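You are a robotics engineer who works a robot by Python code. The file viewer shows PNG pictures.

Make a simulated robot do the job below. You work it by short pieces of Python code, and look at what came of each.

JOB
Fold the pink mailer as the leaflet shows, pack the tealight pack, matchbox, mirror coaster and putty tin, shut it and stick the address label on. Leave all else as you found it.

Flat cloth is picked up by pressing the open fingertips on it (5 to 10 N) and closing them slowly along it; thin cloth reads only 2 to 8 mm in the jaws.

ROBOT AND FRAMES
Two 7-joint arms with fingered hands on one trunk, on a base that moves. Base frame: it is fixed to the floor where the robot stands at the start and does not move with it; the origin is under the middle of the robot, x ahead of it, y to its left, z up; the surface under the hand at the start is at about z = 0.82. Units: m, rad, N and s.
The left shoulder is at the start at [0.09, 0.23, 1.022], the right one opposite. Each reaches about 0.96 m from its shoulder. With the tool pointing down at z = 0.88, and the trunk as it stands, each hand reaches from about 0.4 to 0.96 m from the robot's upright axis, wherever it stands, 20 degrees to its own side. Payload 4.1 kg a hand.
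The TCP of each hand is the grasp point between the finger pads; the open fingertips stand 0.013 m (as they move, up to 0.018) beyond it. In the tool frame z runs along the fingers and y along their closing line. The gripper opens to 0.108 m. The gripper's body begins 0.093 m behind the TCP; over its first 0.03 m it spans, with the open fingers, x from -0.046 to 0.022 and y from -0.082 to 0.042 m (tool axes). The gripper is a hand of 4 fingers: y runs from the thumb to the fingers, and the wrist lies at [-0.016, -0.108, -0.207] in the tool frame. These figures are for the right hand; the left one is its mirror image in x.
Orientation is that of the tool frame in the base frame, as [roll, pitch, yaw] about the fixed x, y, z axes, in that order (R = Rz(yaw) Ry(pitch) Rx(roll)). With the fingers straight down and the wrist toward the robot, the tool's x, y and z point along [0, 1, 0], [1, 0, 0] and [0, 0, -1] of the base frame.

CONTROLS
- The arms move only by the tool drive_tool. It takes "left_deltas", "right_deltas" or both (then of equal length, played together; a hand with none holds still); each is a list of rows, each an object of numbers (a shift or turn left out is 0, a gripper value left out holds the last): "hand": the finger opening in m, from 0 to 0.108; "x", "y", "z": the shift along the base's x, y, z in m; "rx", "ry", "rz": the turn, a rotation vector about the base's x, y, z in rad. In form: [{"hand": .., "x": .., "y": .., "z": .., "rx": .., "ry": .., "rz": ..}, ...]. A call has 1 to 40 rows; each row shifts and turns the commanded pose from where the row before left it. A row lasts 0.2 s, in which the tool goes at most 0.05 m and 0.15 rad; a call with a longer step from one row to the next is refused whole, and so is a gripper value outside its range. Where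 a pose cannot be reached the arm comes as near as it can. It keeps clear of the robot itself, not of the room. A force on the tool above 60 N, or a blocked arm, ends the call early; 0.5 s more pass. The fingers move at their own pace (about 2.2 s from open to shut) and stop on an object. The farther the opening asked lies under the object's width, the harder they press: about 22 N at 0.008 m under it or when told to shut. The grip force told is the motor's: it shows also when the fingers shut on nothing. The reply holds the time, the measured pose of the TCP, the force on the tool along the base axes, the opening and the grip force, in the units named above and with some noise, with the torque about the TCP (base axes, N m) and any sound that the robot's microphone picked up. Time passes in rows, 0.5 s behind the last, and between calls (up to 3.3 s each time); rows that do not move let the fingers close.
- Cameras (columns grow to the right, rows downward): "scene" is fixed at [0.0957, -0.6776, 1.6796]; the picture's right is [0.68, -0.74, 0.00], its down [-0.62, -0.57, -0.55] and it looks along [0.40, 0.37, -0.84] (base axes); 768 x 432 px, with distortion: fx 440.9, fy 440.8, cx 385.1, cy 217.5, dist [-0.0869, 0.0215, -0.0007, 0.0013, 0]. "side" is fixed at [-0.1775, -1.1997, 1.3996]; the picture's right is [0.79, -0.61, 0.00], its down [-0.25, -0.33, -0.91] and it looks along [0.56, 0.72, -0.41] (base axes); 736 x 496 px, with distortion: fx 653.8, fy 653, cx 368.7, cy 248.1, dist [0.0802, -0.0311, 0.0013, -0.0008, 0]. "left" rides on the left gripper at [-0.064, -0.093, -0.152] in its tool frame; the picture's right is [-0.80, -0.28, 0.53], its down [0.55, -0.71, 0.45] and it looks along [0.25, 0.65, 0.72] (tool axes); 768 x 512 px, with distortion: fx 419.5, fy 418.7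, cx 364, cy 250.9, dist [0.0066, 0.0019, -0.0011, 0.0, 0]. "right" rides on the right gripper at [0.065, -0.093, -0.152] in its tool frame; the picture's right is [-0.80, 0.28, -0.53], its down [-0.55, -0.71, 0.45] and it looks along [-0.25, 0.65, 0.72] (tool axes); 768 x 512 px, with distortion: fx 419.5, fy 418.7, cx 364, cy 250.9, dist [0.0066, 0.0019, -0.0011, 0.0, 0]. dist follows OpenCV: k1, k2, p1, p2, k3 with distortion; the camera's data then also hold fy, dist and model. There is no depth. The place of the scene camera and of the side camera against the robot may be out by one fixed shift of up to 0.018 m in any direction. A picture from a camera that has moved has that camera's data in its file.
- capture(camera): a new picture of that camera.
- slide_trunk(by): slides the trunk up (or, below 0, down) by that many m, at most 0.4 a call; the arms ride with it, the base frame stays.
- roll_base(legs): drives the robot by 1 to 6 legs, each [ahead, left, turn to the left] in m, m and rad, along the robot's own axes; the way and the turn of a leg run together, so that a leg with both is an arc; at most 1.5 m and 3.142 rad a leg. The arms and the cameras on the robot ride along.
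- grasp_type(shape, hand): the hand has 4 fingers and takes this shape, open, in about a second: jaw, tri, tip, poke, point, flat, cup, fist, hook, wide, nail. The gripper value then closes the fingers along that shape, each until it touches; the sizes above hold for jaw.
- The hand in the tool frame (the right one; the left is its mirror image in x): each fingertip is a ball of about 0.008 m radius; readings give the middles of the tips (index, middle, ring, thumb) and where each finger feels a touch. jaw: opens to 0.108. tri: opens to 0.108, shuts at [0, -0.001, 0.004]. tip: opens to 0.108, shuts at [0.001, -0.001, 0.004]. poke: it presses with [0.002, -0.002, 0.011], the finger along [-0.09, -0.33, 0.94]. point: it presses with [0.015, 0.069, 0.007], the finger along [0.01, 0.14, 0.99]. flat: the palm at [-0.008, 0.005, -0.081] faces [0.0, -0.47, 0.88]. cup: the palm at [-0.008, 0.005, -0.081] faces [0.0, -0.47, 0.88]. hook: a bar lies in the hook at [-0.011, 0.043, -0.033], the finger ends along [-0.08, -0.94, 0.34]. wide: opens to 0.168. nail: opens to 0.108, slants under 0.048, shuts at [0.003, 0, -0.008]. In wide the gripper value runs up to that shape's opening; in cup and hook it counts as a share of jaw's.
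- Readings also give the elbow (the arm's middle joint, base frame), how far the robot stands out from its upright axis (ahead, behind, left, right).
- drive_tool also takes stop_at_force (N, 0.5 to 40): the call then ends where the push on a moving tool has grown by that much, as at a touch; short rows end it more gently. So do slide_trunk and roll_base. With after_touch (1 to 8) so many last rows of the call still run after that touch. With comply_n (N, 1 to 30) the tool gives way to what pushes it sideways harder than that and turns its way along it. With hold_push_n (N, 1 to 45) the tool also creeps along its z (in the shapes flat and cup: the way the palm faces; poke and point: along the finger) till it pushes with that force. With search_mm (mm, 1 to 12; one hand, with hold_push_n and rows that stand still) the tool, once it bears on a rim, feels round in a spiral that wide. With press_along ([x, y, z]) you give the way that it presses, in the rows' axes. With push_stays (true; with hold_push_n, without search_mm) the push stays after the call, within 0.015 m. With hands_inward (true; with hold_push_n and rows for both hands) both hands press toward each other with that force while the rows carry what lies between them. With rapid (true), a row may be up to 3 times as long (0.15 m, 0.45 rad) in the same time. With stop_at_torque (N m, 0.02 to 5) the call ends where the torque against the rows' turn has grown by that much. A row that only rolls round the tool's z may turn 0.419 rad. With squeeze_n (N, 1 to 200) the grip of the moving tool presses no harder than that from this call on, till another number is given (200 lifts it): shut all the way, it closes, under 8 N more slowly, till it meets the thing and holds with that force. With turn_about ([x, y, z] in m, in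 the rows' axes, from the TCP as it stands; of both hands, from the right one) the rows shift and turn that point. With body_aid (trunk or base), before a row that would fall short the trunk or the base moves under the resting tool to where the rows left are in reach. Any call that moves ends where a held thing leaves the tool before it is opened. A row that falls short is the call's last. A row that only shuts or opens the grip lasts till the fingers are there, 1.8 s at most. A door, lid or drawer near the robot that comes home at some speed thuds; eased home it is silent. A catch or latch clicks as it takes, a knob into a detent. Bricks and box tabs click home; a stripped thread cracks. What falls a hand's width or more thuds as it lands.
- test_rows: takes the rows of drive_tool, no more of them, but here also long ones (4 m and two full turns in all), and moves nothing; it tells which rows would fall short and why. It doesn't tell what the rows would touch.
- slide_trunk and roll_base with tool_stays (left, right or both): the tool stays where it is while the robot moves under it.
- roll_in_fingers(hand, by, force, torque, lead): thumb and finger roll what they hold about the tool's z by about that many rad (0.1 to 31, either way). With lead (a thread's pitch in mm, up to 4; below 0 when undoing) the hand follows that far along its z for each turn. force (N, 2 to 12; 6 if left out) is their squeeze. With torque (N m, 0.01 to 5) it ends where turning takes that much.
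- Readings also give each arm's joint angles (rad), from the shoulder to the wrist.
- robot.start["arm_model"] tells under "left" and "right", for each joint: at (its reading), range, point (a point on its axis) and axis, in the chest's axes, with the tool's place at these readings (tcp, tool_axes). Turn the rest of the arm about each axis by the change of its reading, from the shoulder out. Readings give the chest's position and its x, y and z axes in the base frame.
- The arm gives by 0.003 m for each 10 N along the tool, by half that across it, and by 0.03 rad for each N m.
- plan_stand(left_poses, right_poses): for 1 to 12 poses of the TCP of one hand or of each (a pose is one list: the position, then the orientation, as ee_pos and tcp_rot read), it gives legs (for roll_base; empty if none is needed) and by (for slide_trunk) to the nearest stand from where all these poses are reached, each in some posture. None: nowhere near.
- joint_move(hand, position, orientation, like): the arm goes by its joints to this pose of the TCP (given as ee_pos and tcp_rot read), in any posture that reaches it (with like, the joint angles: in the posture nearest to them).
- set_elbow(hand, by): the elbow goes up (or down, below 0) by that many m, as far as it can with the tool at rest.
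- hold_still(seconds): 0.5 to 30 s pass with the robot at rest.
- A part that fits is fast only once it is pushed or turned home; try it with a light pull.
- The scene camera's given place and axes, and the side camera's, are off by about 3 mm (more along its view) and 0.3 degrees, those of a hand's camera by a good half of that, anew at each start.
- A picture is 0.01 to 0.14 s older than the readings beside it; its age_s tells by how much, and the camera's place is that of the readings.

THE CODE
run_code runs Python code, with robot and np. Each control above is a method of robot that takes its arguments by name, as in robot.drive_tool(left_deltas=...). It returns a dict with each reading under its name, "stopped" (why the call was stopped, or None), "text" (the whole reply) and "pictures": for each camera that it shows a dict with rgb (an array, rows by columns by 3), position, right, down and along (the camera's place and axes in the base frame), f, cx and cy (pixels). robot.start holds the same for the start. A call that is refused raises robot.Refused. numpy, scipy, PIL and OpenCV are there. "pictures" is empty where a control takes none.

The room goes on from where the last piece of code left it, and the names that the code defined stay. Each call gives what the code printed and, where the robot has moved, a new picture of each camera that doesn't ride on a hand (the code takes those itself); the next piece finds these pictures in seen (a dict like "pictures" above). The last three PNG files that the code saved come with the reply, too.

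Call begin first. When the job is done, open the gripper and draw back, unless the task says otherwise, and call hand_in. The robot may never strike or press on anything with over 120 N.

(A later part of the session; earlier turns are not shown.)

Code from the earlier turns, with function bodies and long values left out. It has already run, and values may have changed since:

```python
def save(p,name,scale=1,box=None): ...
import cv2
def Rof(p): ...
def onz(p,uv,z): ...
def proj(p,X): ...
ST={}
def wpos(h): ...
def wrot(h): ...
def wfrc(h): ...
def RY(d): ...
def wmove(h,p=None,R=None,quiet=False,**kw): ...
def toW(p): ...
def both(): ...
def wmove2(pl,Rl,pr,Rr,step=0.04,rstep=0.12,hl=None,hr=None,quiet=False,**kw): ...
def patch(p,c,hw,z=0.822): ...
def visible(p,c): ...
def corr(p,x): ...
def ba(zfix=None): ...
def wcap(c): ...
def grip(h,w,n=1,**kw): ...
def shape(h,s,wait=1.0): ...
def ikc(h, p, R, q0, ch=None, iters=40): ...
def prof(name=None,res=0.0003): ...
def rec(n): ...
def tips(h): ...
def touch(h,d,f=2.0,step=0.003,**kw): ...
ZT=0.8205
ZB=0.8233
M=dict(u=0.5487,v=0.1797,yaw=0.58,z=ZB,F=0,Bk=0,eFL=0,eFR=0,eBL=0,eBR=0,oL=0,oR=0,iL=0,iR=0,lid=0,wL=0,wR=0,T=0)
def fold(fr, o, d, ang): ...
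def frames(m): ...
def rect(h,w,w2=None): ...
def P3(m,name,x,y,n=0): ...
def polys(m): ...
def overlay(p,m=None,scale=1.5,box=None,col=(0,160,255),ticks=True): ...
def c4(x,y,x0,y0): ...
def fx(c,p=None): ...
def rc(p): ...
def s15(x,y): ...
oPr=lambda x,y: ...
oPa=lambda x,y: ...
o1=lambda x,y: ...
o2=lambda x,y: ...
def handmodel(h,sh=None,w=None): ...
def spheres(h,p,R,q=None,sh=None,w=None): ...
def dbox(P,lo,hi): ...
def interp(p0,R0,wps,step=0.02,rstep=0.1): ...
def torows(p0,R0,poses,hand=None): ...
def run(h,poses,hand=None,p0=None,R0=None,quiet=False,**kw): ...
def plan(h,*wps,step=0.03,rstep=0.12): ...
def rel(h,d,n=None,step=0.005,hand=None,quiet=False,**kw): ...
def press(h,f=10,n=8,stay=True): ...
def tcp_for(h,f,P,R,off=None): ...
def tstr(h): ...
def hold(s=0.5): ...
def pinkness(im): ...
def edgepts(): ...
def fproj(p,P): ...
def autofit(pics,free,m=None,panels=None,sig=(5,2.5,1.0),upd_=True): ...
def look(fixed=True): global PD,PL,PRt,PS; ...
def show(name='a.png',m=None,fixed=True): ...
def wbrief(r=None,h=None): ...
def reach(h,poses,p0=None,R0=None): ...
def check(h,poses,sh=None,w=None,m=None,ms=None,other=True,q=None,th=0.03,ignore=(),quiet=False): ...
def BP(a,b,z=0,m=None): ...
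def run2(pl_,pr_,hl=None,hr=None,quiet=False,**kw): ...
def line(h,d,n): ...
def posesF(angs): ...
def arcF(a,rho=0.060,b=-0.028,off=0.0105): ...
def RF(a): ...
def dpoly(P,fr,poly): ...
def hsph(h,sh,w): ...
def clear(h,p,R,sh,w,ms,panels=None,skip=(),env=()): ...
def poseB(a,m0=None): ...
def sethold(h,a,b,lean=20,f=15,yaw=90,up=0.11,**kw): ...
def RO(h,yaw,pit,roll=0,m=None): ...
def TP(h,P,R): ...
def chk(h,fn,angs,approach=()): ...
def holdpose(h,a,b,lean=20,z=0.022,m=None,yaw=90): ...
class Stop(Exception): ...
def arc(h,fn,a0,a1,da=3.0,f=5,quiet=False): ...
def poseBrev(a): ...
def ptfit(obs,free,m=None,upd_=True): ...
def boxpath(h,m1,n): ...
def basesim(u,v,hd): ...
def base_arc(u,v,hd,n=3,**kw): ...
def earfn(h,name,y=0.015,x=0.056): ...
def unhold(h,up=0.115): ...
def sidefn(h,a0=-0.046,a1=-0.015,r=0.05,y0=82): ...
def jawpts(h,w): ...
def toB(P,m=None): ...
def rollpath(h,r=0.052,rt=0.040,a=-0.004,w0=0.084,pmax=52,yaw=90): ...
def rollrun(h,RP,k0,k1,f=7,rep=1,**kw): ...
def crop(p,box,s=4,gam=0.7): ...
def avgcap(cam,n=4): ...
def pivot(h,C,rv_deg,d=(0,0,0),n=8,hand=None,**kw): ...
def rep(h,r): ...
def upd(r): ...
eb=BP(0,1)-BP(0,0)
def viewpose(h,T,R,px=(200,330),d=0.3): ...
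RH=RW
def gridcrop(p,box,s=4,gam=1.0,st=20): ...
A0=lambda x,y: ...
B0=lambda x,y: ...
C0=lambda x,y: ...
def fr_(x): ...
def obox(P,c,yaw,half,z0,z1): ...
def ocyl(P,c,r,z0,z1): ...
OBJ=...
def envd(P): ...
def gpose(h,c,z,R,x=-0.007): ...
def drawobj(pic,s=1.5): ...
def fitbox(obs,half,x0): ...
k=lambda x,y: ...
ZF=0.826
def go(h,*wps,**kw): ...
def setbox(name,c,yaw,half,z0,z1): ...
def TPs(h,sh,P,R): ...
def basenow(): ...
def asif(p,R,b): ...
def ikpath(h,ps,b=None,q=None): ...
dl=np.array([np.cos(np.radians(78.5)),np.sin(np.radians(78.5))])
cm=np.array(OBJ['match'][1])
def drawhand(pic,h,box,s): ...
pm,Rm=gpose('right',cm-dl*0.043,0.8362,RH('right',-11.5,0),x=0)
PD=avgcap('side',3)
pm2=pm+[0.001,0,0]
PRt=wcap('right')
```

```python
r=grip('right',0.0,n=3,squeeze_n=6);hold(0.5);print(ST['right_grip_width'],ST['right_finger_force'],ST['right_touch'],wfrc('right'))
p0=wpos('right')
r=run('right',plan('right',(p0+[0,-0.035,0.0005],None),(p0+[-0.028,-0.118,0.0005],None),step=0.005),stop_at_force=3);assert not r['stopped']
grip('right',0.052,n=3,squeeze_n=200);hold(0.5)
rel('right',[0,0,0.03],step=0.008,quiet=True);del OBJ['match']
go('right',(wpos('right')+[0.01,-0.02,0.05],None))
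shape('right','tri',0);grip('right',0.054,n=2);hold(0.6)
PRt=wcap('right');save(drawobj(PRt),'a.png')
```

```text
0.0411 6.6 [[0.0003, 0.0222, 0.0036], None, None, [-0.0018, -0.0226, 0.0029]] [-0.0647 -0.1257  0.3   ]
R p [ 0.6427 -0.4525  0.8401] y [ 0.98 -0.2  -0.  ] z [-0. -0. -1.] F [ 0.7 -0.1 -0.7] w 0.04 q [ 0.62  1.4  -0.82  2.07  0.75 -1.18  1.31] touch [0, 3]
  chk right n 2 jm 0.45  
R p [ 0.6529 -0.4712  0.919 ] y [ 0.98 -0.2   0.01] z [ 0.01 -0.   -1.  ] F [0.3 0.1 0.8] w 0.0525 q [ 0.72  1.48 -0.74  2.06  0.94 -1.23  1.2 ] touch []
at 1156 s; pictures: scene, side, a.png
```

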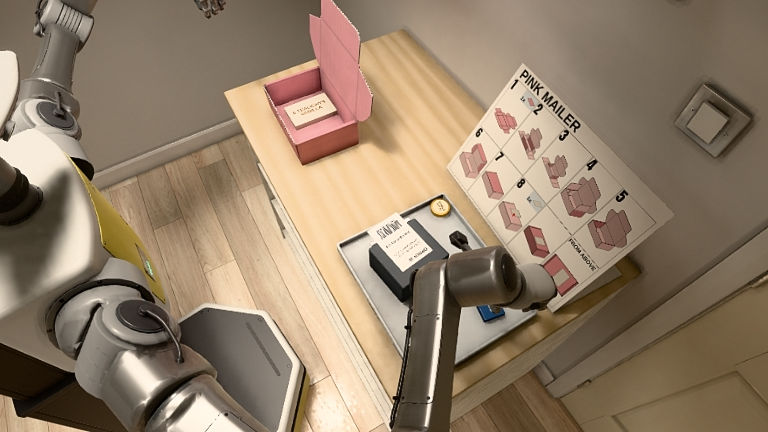

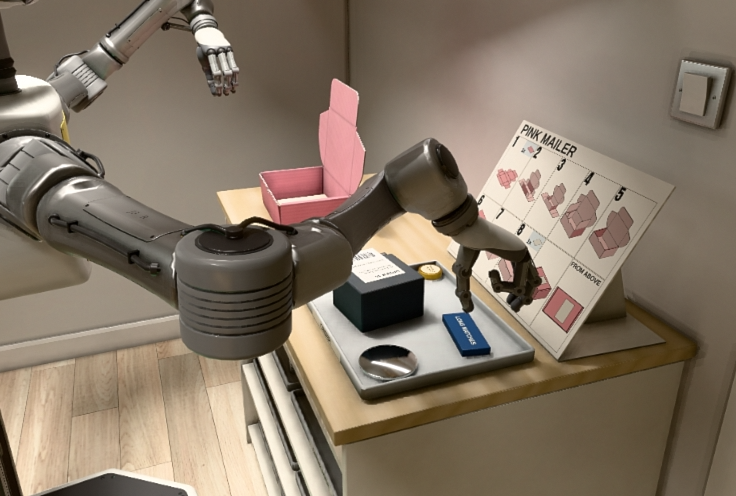

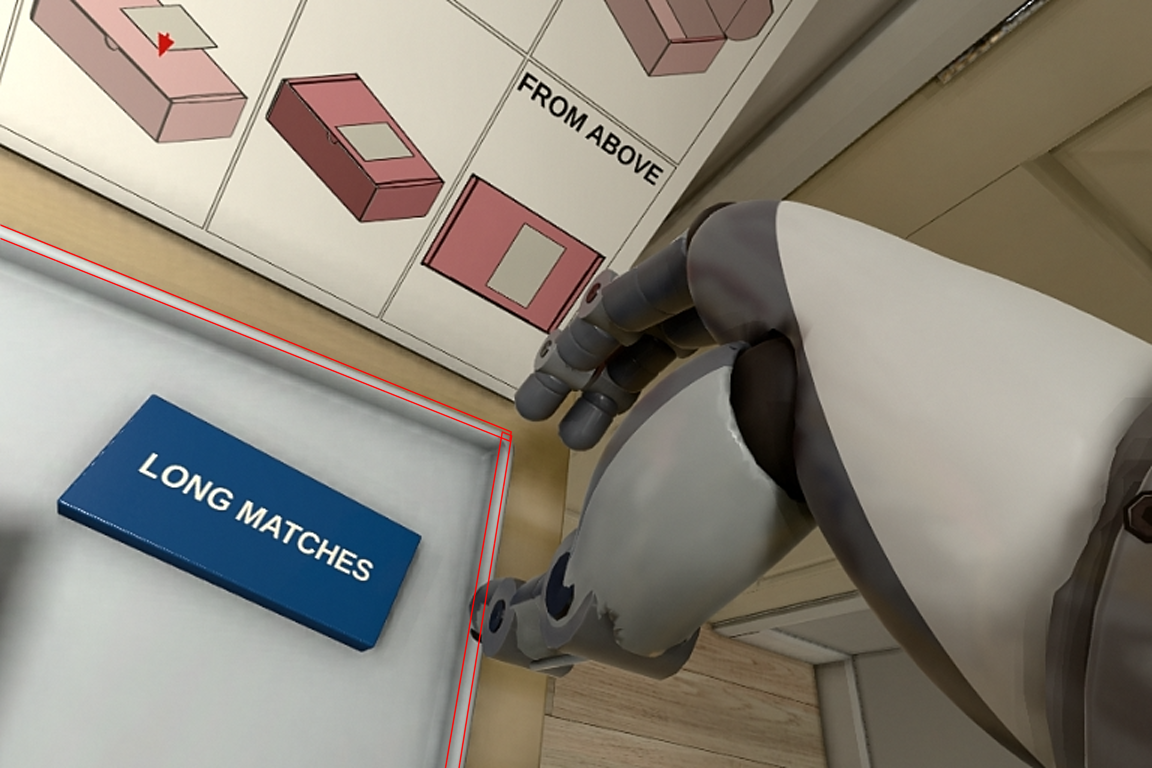

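```python
c_=np.array([onz(PRt,k(*px),0.8378) for px in[(154,394),(421,537),(373,644),(59,500)]]);cm=c_.mean(0)[:2]
d_=(c_[0]+c_[3]-c_[1]-c_[2])/2;ym=np.degrees(np.arctan2(d_[1],d_[0]))-90;print(c_.round(4),cm,ym,np.linalg.norm(d_),np.linalg.norm(c_[0]-c_[3]))
setbox('match',cm,ym,(0.0215,0.055),ZF,0.838)
shape('right','tip',0);grip('right',0.052,n=2)
pm,Rm=gpose('right',cm,0.8362,RH('right',ym,1.2),x=-0.001)
go('right',(pm+[0,0,0.05],Rm),(pm+[0,0,0.004],Rm),step=0.015,free=0.0,stop_at_force=2)
r=touch('right',[0,0,-0.01],f=2,step=0.001);print(tips('right')[[0,3]])
r=upd(robot.drive_tool(right_deltas=[{}]*3+[{'hand':0.0}]*5,hold_push_n=3,press_along=[0,0,-1],squeeze_n=8));hold(0.5)
print(ST['right_grip_width'],ST['right_finger_force'],ST['right_touch'],wfrc('right'),wpos('right'));zg=wpos('right')[2]
r=rel('right',[0,0,0.012],step=0.004);hold(0.5);Pa=avgcap('right',2);print(ST['right_touch']);hold(8);Pb=avgcap('right',2);print(ST['right_touch'],ST['right_mean force'],ST['right_grip_width'])
save(np.hstack([crop(Pa,(200,150,470,480),3,0.8),crop(Pb,(200,150,470,480),3,0.8)]),'a.png')
```

```text
[[ 0.6831 -0.3615  0.8378]
 [ 0.6641 -0.4692  0.8378]
 [ 0.6216 -0.4614  0.8378]
 [ 0.6397 -0.354   0.8378]] [ 0.6522 -0.4115] -9.791600180481993 0.10913349860564141 0.04405166896318083
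  chk right n 9 jm 0.42  match:4(thumbTIP@8) floor:7(thumbTIP@8) table:12(thumbTIP@8) rimF:23(idx2@8) disp:52(thumb0@8)
R p [ 0.652  -0.4099  0.8455] y [ 0.99 -0.17  0.01] z [ 0.01 -0.01 -1.  ] F [ 0.5  0.2 -0.1] w 0.051 q [ 0.7   1.33 -0.85  2.08  0.72 -1.26  1.33] touch []
[[ 0.6869 -0.4158  0.8345]
 [ 0.6193 -0.4072  0.8352]]
0.0403 7.9 [[0.0005, 0.0205, 0.0041], None, None, [-0.001, -0.0283, 0.0061]] [-1.1584  0.994   3.6   ] [ 0.653  -0.4109  0.8386]
R p [ 0.652  -0.4114  0.8501] y [ 0.99 -0.17  0.01] z [ 0.01 -0.   -1.  ] F [-0.6 -0.2 -0.3] w 0.0402 q [ 0.7   1.33 -0.84  2.08  0.74 -1.27  1.32] touch [0, 3]
[[0.0005, 0.0196, 0.0035], None, None, [-0.0032, -0.0252, 0.0032]]
[[0.0011, 0.0198, 0.0041], None, None, [-0.0024, -0.0249, 0.0039]] [-0.05, 0.02, -0.29] 0.0395
at 1179 s; pictures: scene, side, a.png
```

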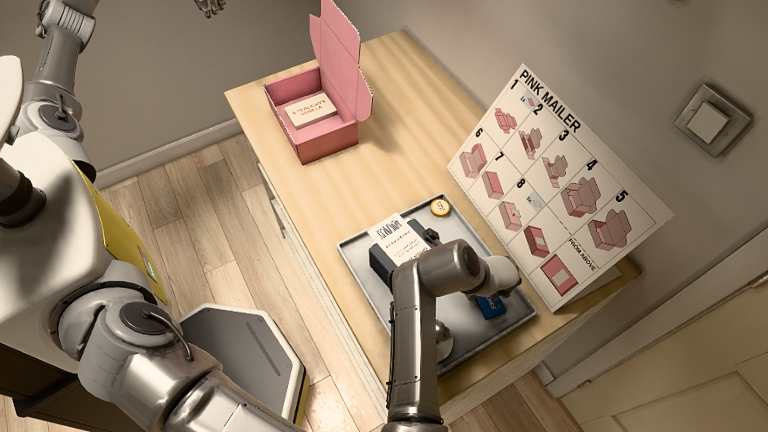

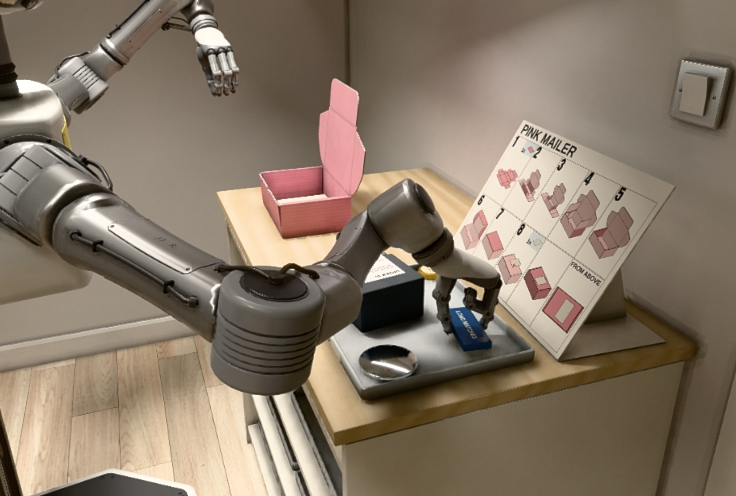

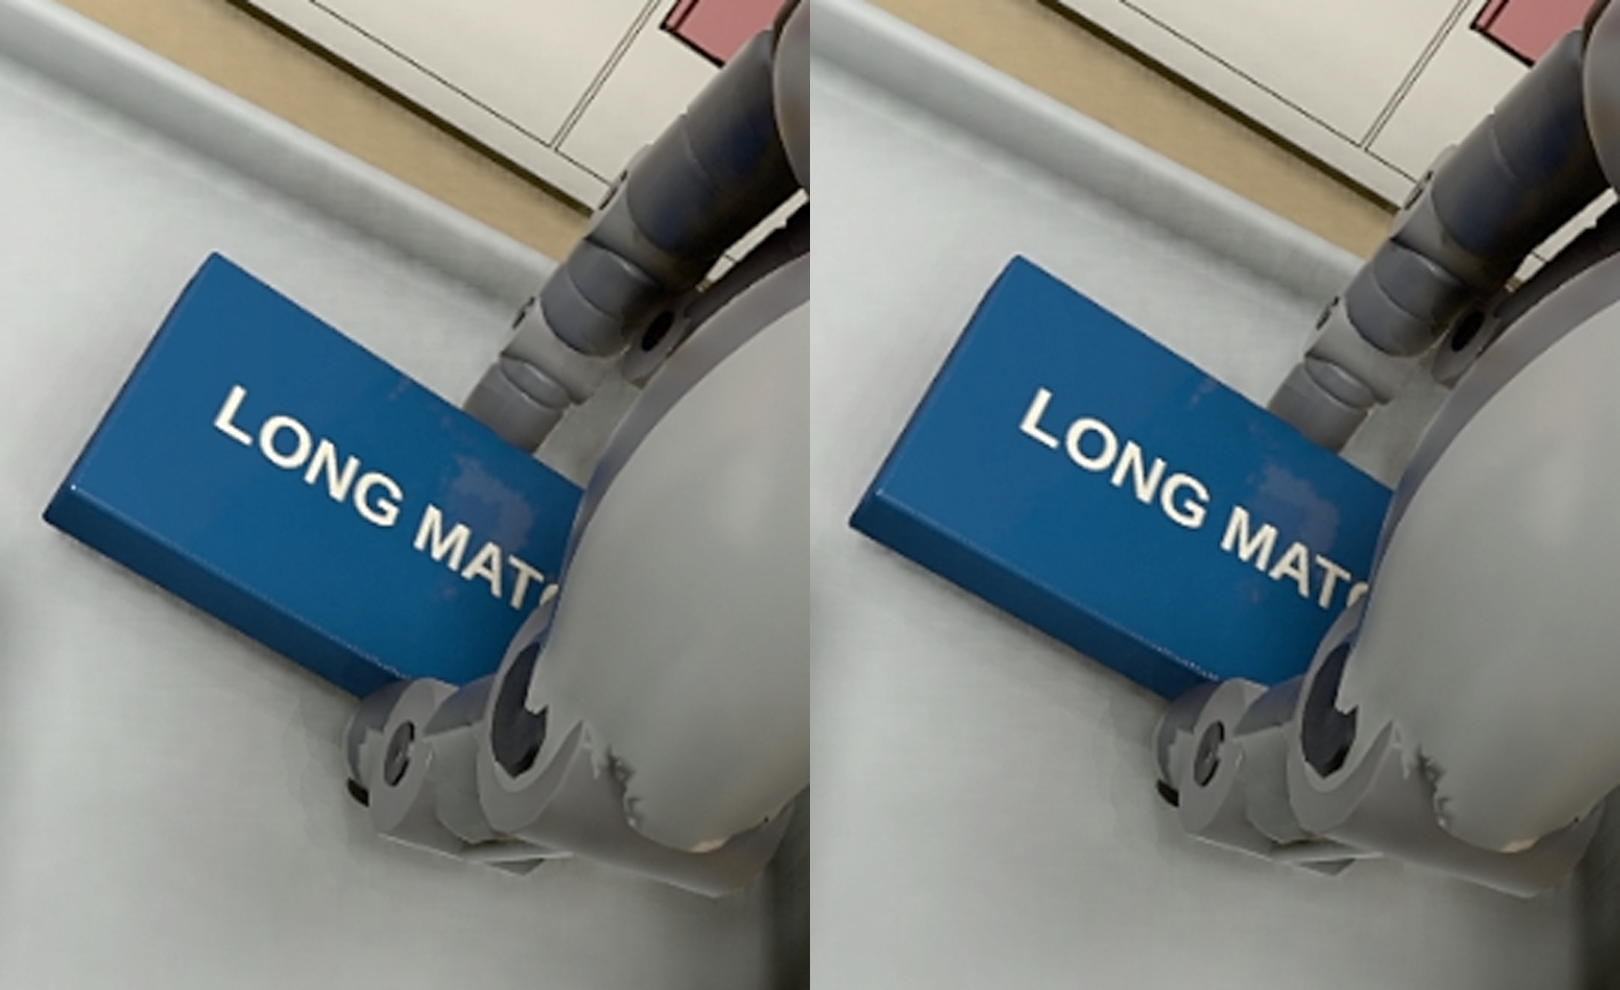

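```python
del OBJ['match']
Rb=RO('right',90,-1);pb=BP(0.010,-0.0445,0.0128)
go('right',(wpos('right')+[0,0,0.05],None),(np.array([0.63,-0.40,0.975]),RH('right',15,0)),(np.array([0.56,-0.12,0.98]),RH('right',70,0)),(pb+[-0.01,-0.05,0.125],Rb),(pb+[0,0,0.10],Rb),step=0.03)
PRt=wcap('right');print(ST['right_touch'])
go('right',(pb+[0,0,0.012],Rb),step=0.008,stop_at_force=2,free=0.0)
r=touch('right',[0,0,-0.018],f=2,step=0.0015);print(r['stopped'],toB(tips('right'))[[0,3]],ST['right_touch'],ST['right_grip_width'])
P2=wcap('right');save(np.vstack([overlay(PRt,scale=1.2),overlay(P2,scale=1.2)]),'a.png')
```

```text
chk right n 26 jm 0.30  T:23(wrist@25) disp:60(thumb1@0)
R p [0.5605 0.1591 0.9363] y [ 0.02  1.   -0.01] z [-0.   -0.01 -1.  ] F [-0.7 -0.5 -0.2] w 0.0394 q [ 1.42  0.35 -1.02  1.55  1.42 -1.18  0.01] touch [0, 3]
[[0.0011, 0.0207, 0.0046], None, None, [-0.0016, -0.0255, 0.004]]
  chk right n 12 jm 0.72  iR:9(thumb1@11) tea:9(idx2@11) wR:10(wrist@11) lid:11(wrist@11) sR:11(thumb1@11) base:12(idxTIP@11) table:15(idxTIP@11) T:16(wrist@6) oR:17(thumb1@11) eBR:19(thumb1@11) eFR:22(thumb1@11) Bk:29(ring0@11) disp:54(upper@11)
R p [0.5587 0.1566 0.8469] y [ 0.02  1.   -0.01] z [-0.   -0.01 -1.  ] F [-0.3 -0.7  0.6] w 0.0394 q [ 1.29  0.33 -1.11  1.55  1.31 -1.07 -0.01] touch [0, 3]
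stopped in row 9 (right hand): the force on the tool changed by as much as was asked; the commanded pose now lies on the row's line, as far along as the tool got [[ 0.0081 -0.0211  0.0076]
 [ 0.0124 -0.078   0.0105]] [[0.0009, 0.0208, 0.0049], None, None, [-0.002, -0.0255, 0.0033]] 0.0391
at 1192 s; pictures: scene, side, a.png
```

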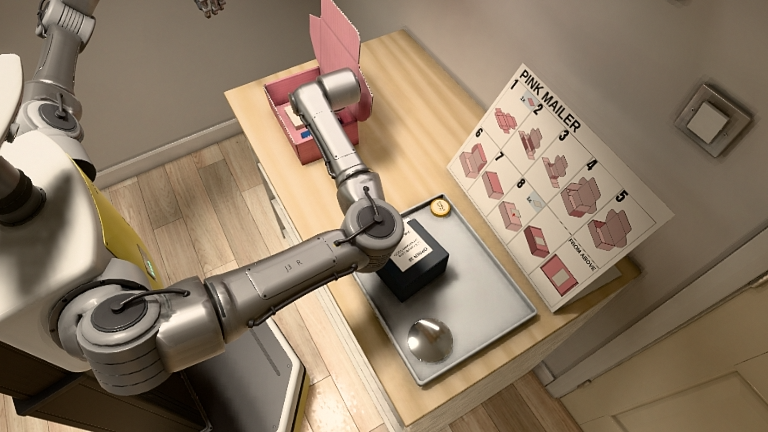

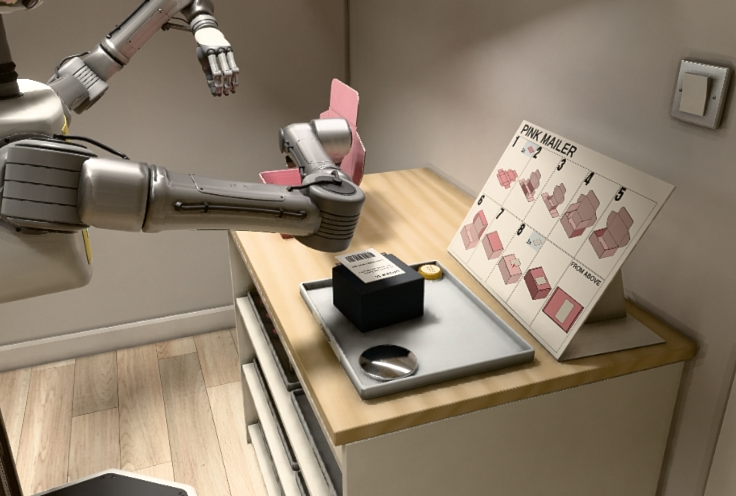

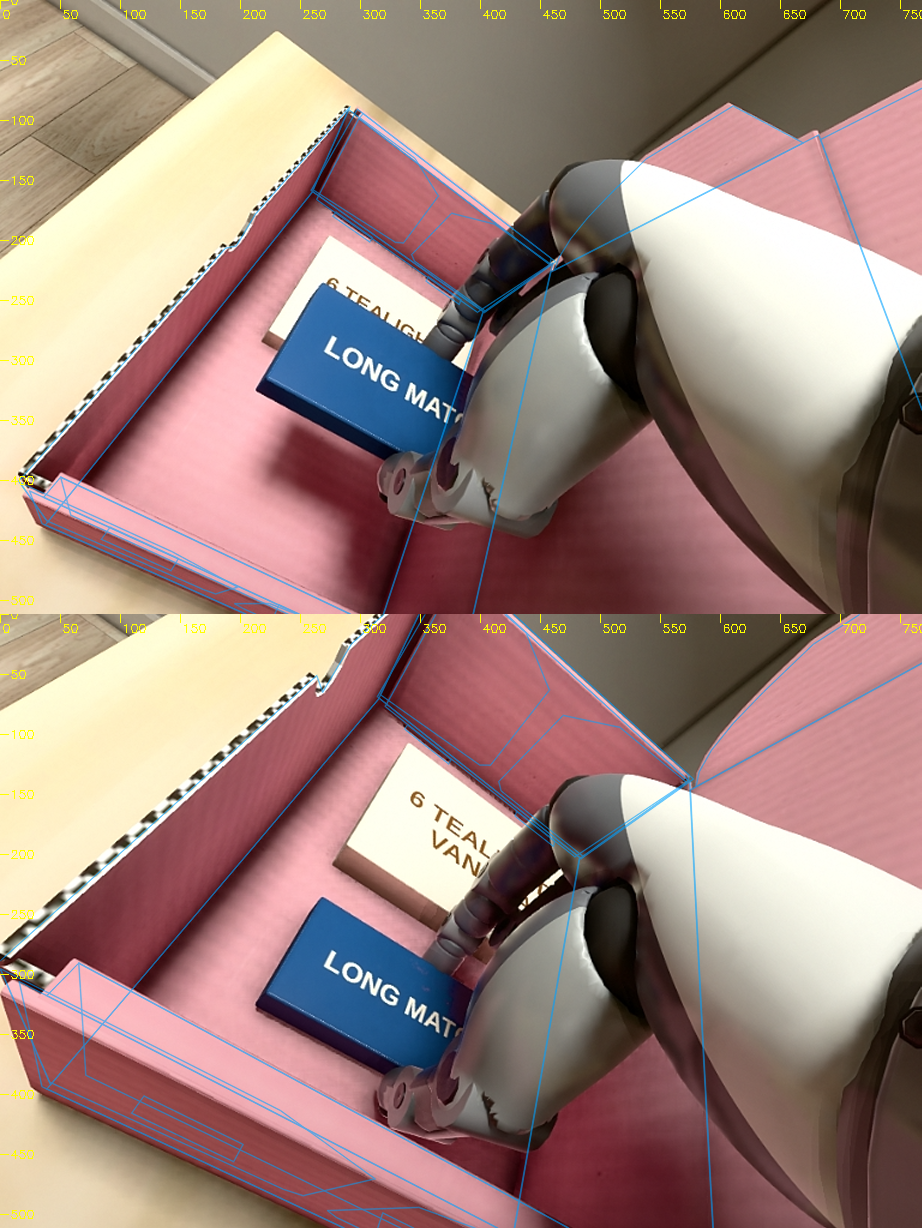

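```python
rel('right',eb*0.002+[0,0,0.0005],quiet=True)
grip('right',0.048,n=3,squeeze_n=200);hold(0.5);print(ST['right_touch'],wfrc('right'))
rel('right',[0,0,0.03],step=0.008,quiet=True);go('right',(wpos('right')+[0,0,0.08],None),(BP(0,-0.05,0.14),RO('right',80,0)),free=0.001)
P2=wcap('right');setbox('match',BP(0.010,-0.047),M['yaw'],(0.055,0.022),ZB,ZB+0.012)
cmi=np.array([0.5074,-0.439,0.832])
p,R=viewpose('right',cmi,RH('right',50,8),px=(190,310),d=0.2);print(p)
go('right',(np.array([0.54,-0.2,0.99]),RH('right',60,0)),(p+[0,0,0.09],R),(p,R));hold(0.5)
PRt=avgcap('right',3);save(np.vstack([drawobj(P2,1.2),drawobj(PRt,1.2)]),'a.png')
```

```text
[[0.0043, 0.0323, 0.0123], None, None, None] [1.0171 0.4308 0.    ]
  chk right n 5 jm 0.74  iR:17(thumb2@0) wR:17(wrist@0) lid:17(wrist@0) T:18(wrist@0) sR:18(thumb2@0) oR:25(thumb2@0) eBR:29(thumb2@0)
R p [0.5479 0.1533 0.9631] y [ 0.21  0.98 -0.  ] z [ 0. -0. -1.] F [ 0.2 -0.4 -0.2] w 0.0491 q [ 1.42  0.39 -1.02  1.69  1.28 -1.2   0.32] touch []
[ 0.5636 -0.4743  0.8652]
  chk right n 25 jm 0.21  rimR:7(thumbTIP@24) floor:24(thumbTIP@24) table:29(thumbTIP@24) disp:59(idxTIP@17)
R p [ 0.5642 -0.4735  0.8637] y [0.63 0.76 0.14] z [ 0.08  0.11 -0.99] F [0.4 0.6 0.3] w 0.0491 q [ 0.41  1.77 -0.64  2.04  2.03 -0.54 -0.51] touch []
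at 1203 s; pictures: scene, side, a.png
```

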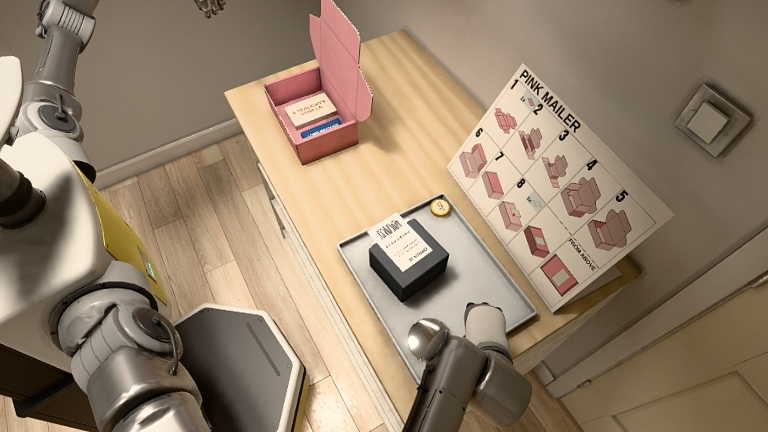

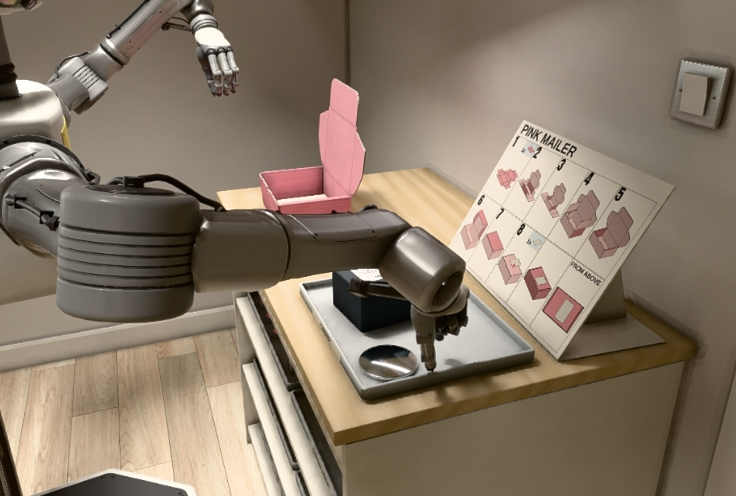

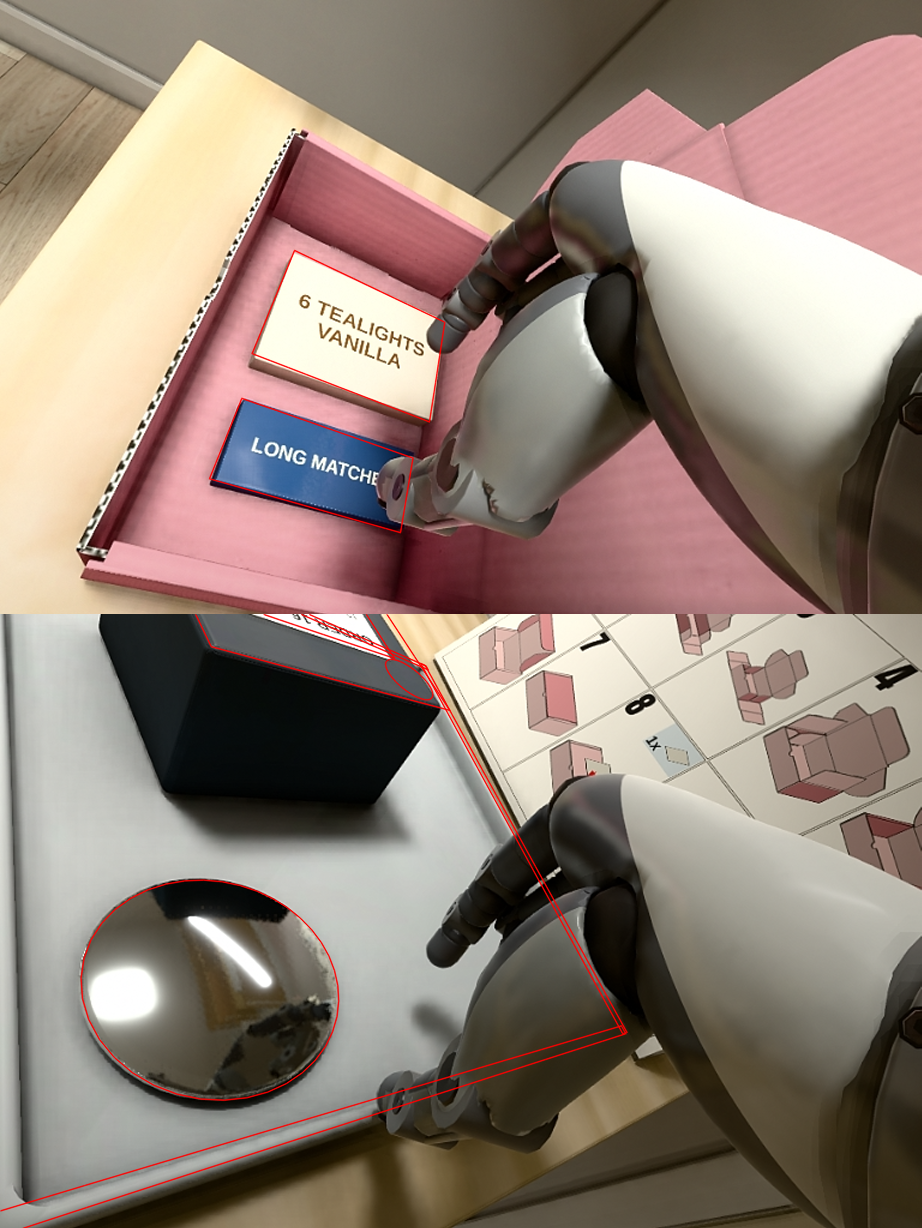

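```python
grip('right',0.0,n=2,squeeze_n=5)
R=RH('right',40,0);zz=[]
for c in[(0.580,-0.42),(0.5074+0.036,-0.439+0.005),(0.5074,-0.439)]:
    go('right',(np.array([wpos('right')[0],wpos('right')[1],0.865]),None),(np.array([*c,0.865]),R),(np.array([*c,0.853]),R),free=0.0)
    r=touch('right',[0,0,-0.018],f=1.5,step=0.001);hold(0.6);print(c,bool(r['stopped']),wpos('right'),tips('right')[[0,3],2],ST['right_mean force'])
    rel('right',[0,0,0.008],quiet=True)
rel('right',[0,0,0.03],step=0.01,quiet=True)
save(crop(PRt,(50,200,300,430),5,0.7),'a.png')
```

```text
chk right n 4 jm 0.37  floor:15(idxTIP@3) rimR:17(thumbTIP@0) table:20(idxTIP@3) mirror:22(thumbTIP@3) disp:56(idx0@3)
R p [ 0.5803 -0.4201  0.8542] y [ 0.77  0.64 -0.  ] z [-0. -0. -1.] F [-0.2  0.4  0.2] w 0.0002 q [ 0.56  1.61 -0.75  2.15  1.37 -0.72  0.25] touch []
(0.58, -0.42) True [ 0.5794 -0.4185  0.8393] [0.8352 0.8359] [0.04, 0.4, 0.76]
  chk right n 4 jm 0.27  mirror:9(idxTIP@3) floor:15(idxTIP@3) table:20(idxTIP@3) disp:57(idx0@0)
R p [ 0.5437 -0.4335  0.8542] y [ 0.76  0.65 -0.  ] z [-0. -0. -1.] F [ 0.6 -0.4  0.1] w 0.0002 q [ 0.47  1.74 -0.74  2.24  1.38 -0.6   0.25] touch []
(0.5434, -0.434) True [ 0.5441 -0.4341  0.8457] [0.8416 0.8414] [0.27, -0.24, 0.78]
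  chk right n 4 jm 0.18  mirror:9(idxTIP@3) floor:15(idxTIP@3) table:20(idxTIP@3)
R p [ 0.5087 -0.4402  0.8528] y [0.77 0.64 0.01] z [ 0.  0. -1.] F [-0.2  0.5 -0.2] w 0.0002 q [ 0.37  1.86 -0.75  2.33  1.3  -0.46  0.34] touch []
(0.5074, -0.439) True [ 0.5091 -0.4404  0.8472] [0.8431 0.8429] [0.05, -0.08, 0.09]
at 1224 s; pictures: scene, side, a.png
```

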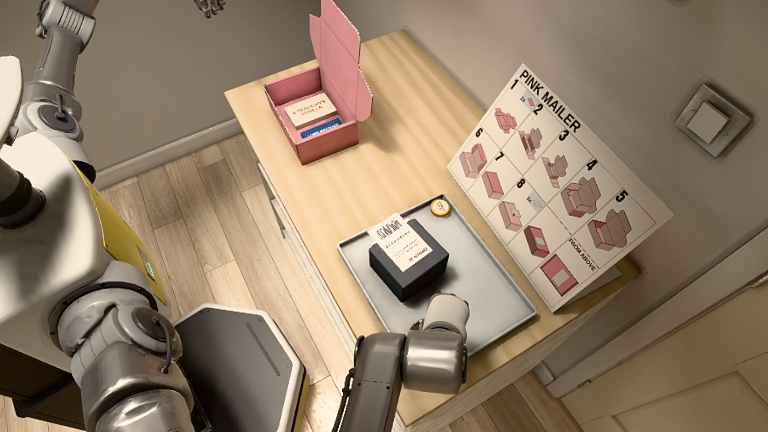

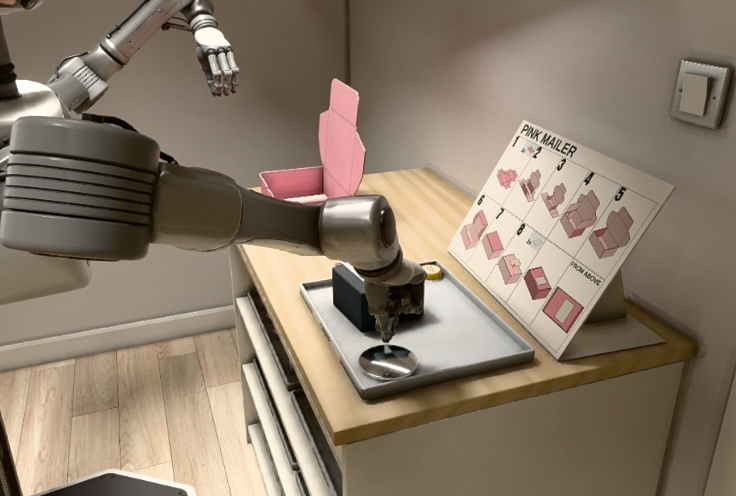

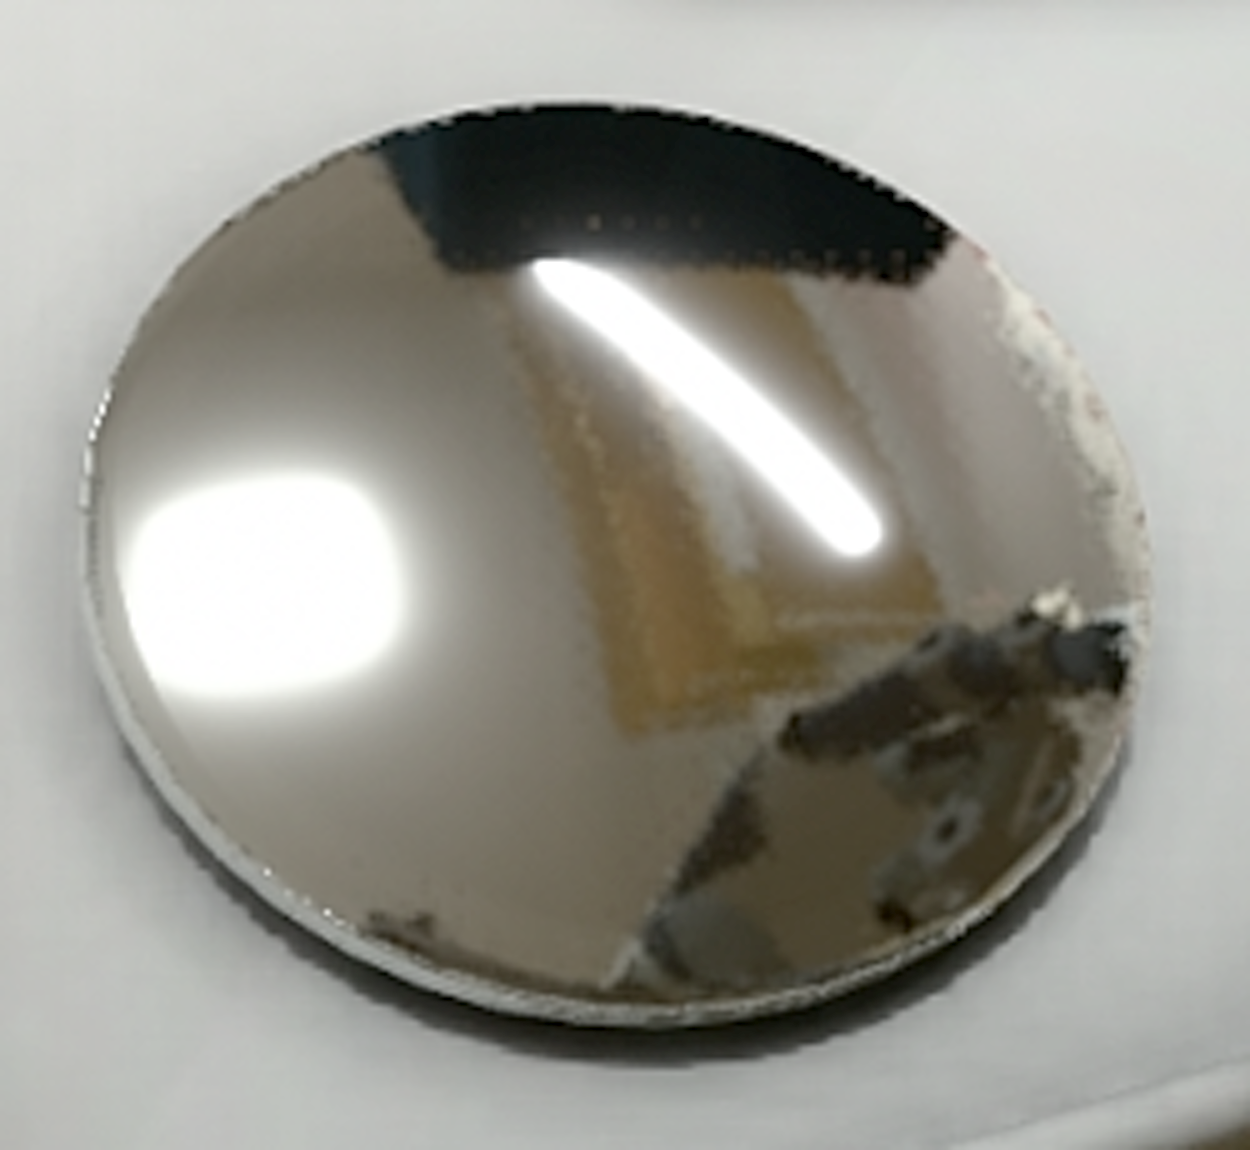

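```python
go('right',(np.array([0.58,-0.43,0.98]),RH('right',35,0)))
basesim(-0.09,-0.06,8);base_arc(-0.09,-0.06,8,n=1)
grip('right',0.100,n=2,squeeze_n=200)
pm,Rm=gpose('right',cmi[:2],0.8350,RH('right',38,0.6),x=-0.003)
go('right',(pm+[0,0,0.12],Rm),(pm+[0,0,0.03],Rm),hand=0.1);hold(0.5)
PRt=avgcap('right',2);save(drawobj(PRt),'a.png');print(tips('right')[[0,3]],tips('right')[[0,3]].mean(0))
```

```text
chk right n 5 jm 0.21  
R p [ 0.5796 -0.4284  0.9806] y [ 0.82  0.57 -0.  ] z [-0.01  0.01 -1.  ] F [-0.3  0.2  0.4] w 0.0002 q [ 0.68  1.73 -0.56  2.15  1.63 -0.91  0.26] touch []
left {'box': (0.197, 'midTIP', 0.0)}
right {'table': (0.148, 'idxTIP', 0.0), 'mirror': (0.137, 'idxTIP', 0.57), 'disp': (0.076, 'idxTIP', 1.0), 'label': (0.091, 'idxTIP', 1.0), 'rimF': (0.181, 'idxTIP', 0.0), 'rimR': (0.141, 'thumbTIP', 0.0), 'rimN': (0.147, 'thumbTIP', 1.0), 'floor': (0.143, 'idxTIP', 1.0)}
base [-0.0917 -0.0635  0.    ] 8.07701326228909 None
  chk right n 5 jm 0.39  rimR:23(thumbTIP@4) rimN:28(thumbTIP@4) mirror:29(thumbTIP@4) disp:53(idx1@4)
R p [ 0.5065 -0.4362  0.8696] y [0.79 0.62 0.01] z [ 0.    0.01 -1.  ] F [-0.3  0.1 -0.4] w 0.1025 q [ 0.44  1.76 -0.66  2.12  1.59 -0.61  0.06] touch []
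[[ 0.5518 -0.4008  0.8667]
 [ 0.4646 -0.478   0.866 ]] [ 0.5082 -0.4394  0.8663]
at 1230 s; pictures: scene, side, a.png
```

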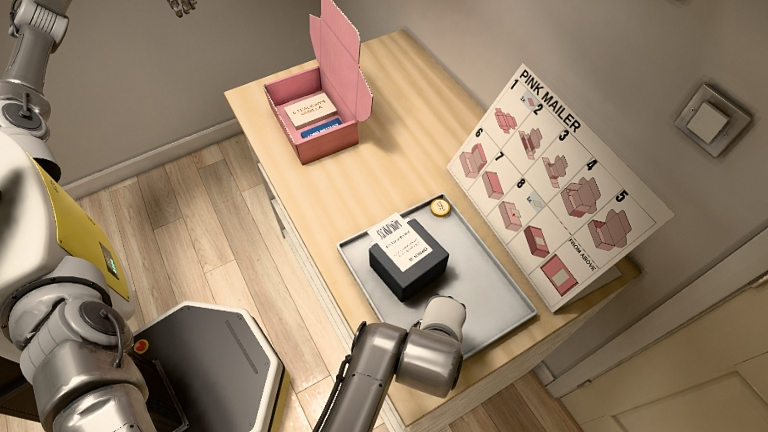

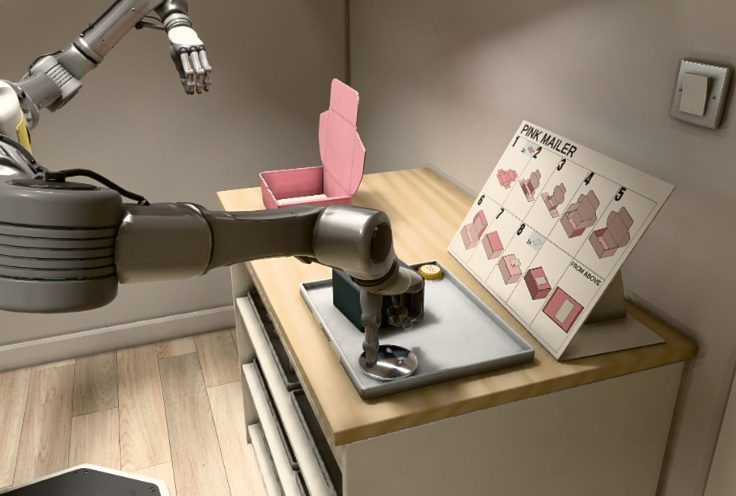

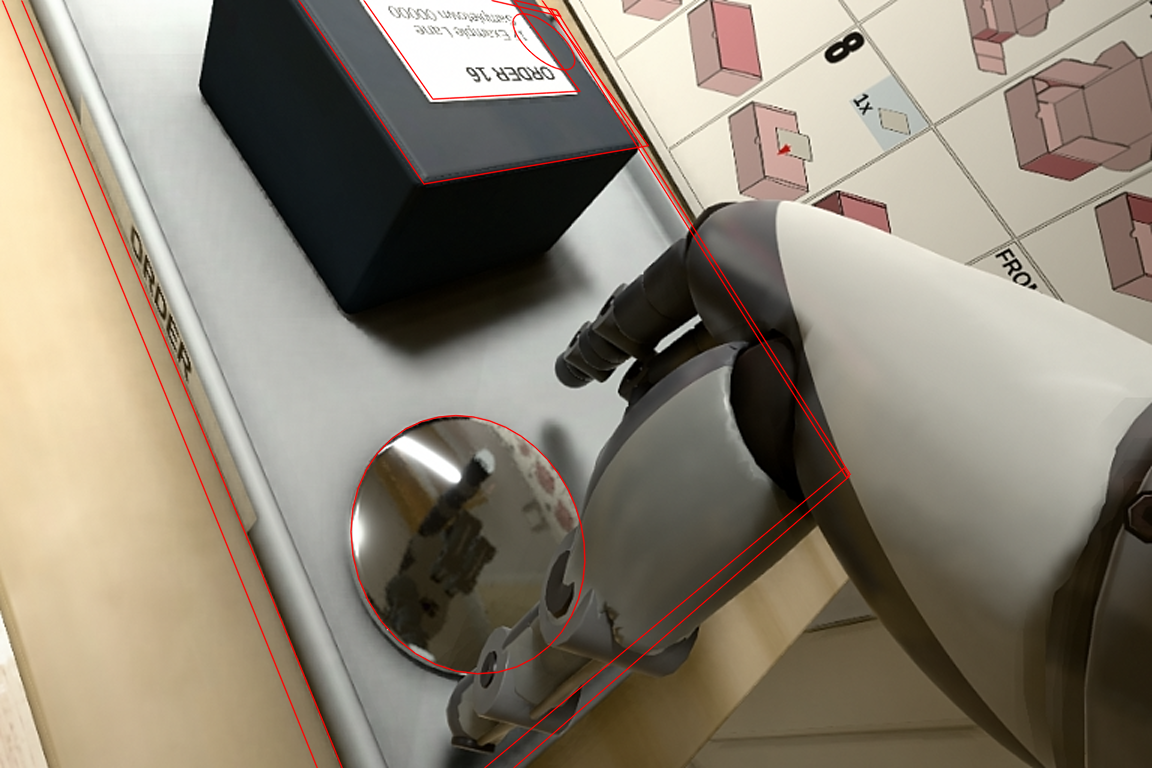

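```python
OBJ['rimN']=('b',(0.4445,-0.335),1.0,(0.0025,0.168),ZT,0.8425)
go('right',(pm+[0,0,0.005],Rm),step=0.005,free=0.0,stop_at_force=2)
r=touch('right',[0,0,-0.012],f=2,step=0.001);print(tips('right')[[0,3]],ST['right_touch'])
press('right',5,n=6,stay=False);print(tips('right')[[0,3]],ST['right_touch'])
r=upd(robot.drive_tool(right_deltas=[{'hand':0.0}]*6,hold_push_n=5,press_along=[0,0,-1],squeeze_n=7));hold(0.5)
print(ST['right_grip_width'],ST['right_finger_force'],ST['right_touch'],ST['right_fingertips'],wfrc('right'),tips('right')[[0,3]]);Pa=avgcap('right',2)
r=rel('right',[0,0,0.010],step=0.002);hold(1.0);Pb=avgcap('right',2);print(ST['right_touch'],ST['right_fingertips'],ST['right_mean force'],ST['right_grip_width'])
save(np.hstack([crop(Pa,(180,190,450,510),3,0.8),crop(Pb,(180,190,450,510),3,0.8)]),'a.png')
```

```text
chk right n 6 jm 0.41  rimN:6(thumb2@5) floor:7(thumbTIP@5) mirror:9(thumbTIP@5) rimR:11(thumbTIP@5) table:13(thumbTIP@5) disp:52(idxTIP@0)
R p [ 0.5039 -0.437   0.8446] y [0.79 0.62 0.01] z [ 0.01  0.   -1.  ] F [-0.2  0.3 -0.3] w 0.1025 q [ 0.41  1.73 -0.69  2.12  1.5  -0.58  0.1 ] touch []
[[ 0.546  -0.4042  0.8318]
 [ 0.4677 -0.473   0.8325]] [[0.0002, 0.0524, 0.0117], None, None, [-0.0039, -0.0565, 0.0125]]
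R p [ 0.505  -0.435   0.8359] y [0.79 0.62 0.01] z [ 0.01  0.   -1.  ] F [-1.1  0.6  6.3] w 0.0981 q [ 0.4   1.71 -0.7   2.12  1.47 -0.58  0.11] touch [0, 3]
[[ 0.5473 -0.4015  0.8312]
 [ 0.4657 -0.4748  0.8322]] [[-0.0005, 0.0539, 0.0105], None, None, [-0.0048, -0.0619, 0.0102]]
0.0978 7.0 [[0.0001, 0.0463, 0.0091], None, None, [-0.004, -0.0531, 0.0098]] [[0.001, 0.049, 0.006], [-0.0088, -0.002, -0.0631], [-0.0274, -0.0051, -0.07], [-0.006, -0.0509, 0.0029]] [-0.5409 -0.2783  5.5   ] [[ 0.544  -0.4048  0.8328]
 [ 0.4696 -0.4719  0.8349]]
R p [ 0.5056 -0.4365  0.8468] y [0.79 0.62 0.01] z [ 0.01  0.   -1.  ] F [1.7 1.4 2.3] w 0.072 q [ 0.41  1.73 -0.68  2.12  1.5  -0.58  0.1 ] touch [0, 3]
[[0.0001, 0.0278, 0.0042], None, None, [0.0017, -0.0311, 0.0113]] [[0.0005, 0.0325, 0.0043], [-0.0088, -0.002, -0.0631], [-0.0268, -0.0052, -0.0712], [-0.0016, -0.0277, 0.0015]] [1.85, 0.39, 4.38] 0.0486
at 1241 s; pictures: scene, side, a.png
```

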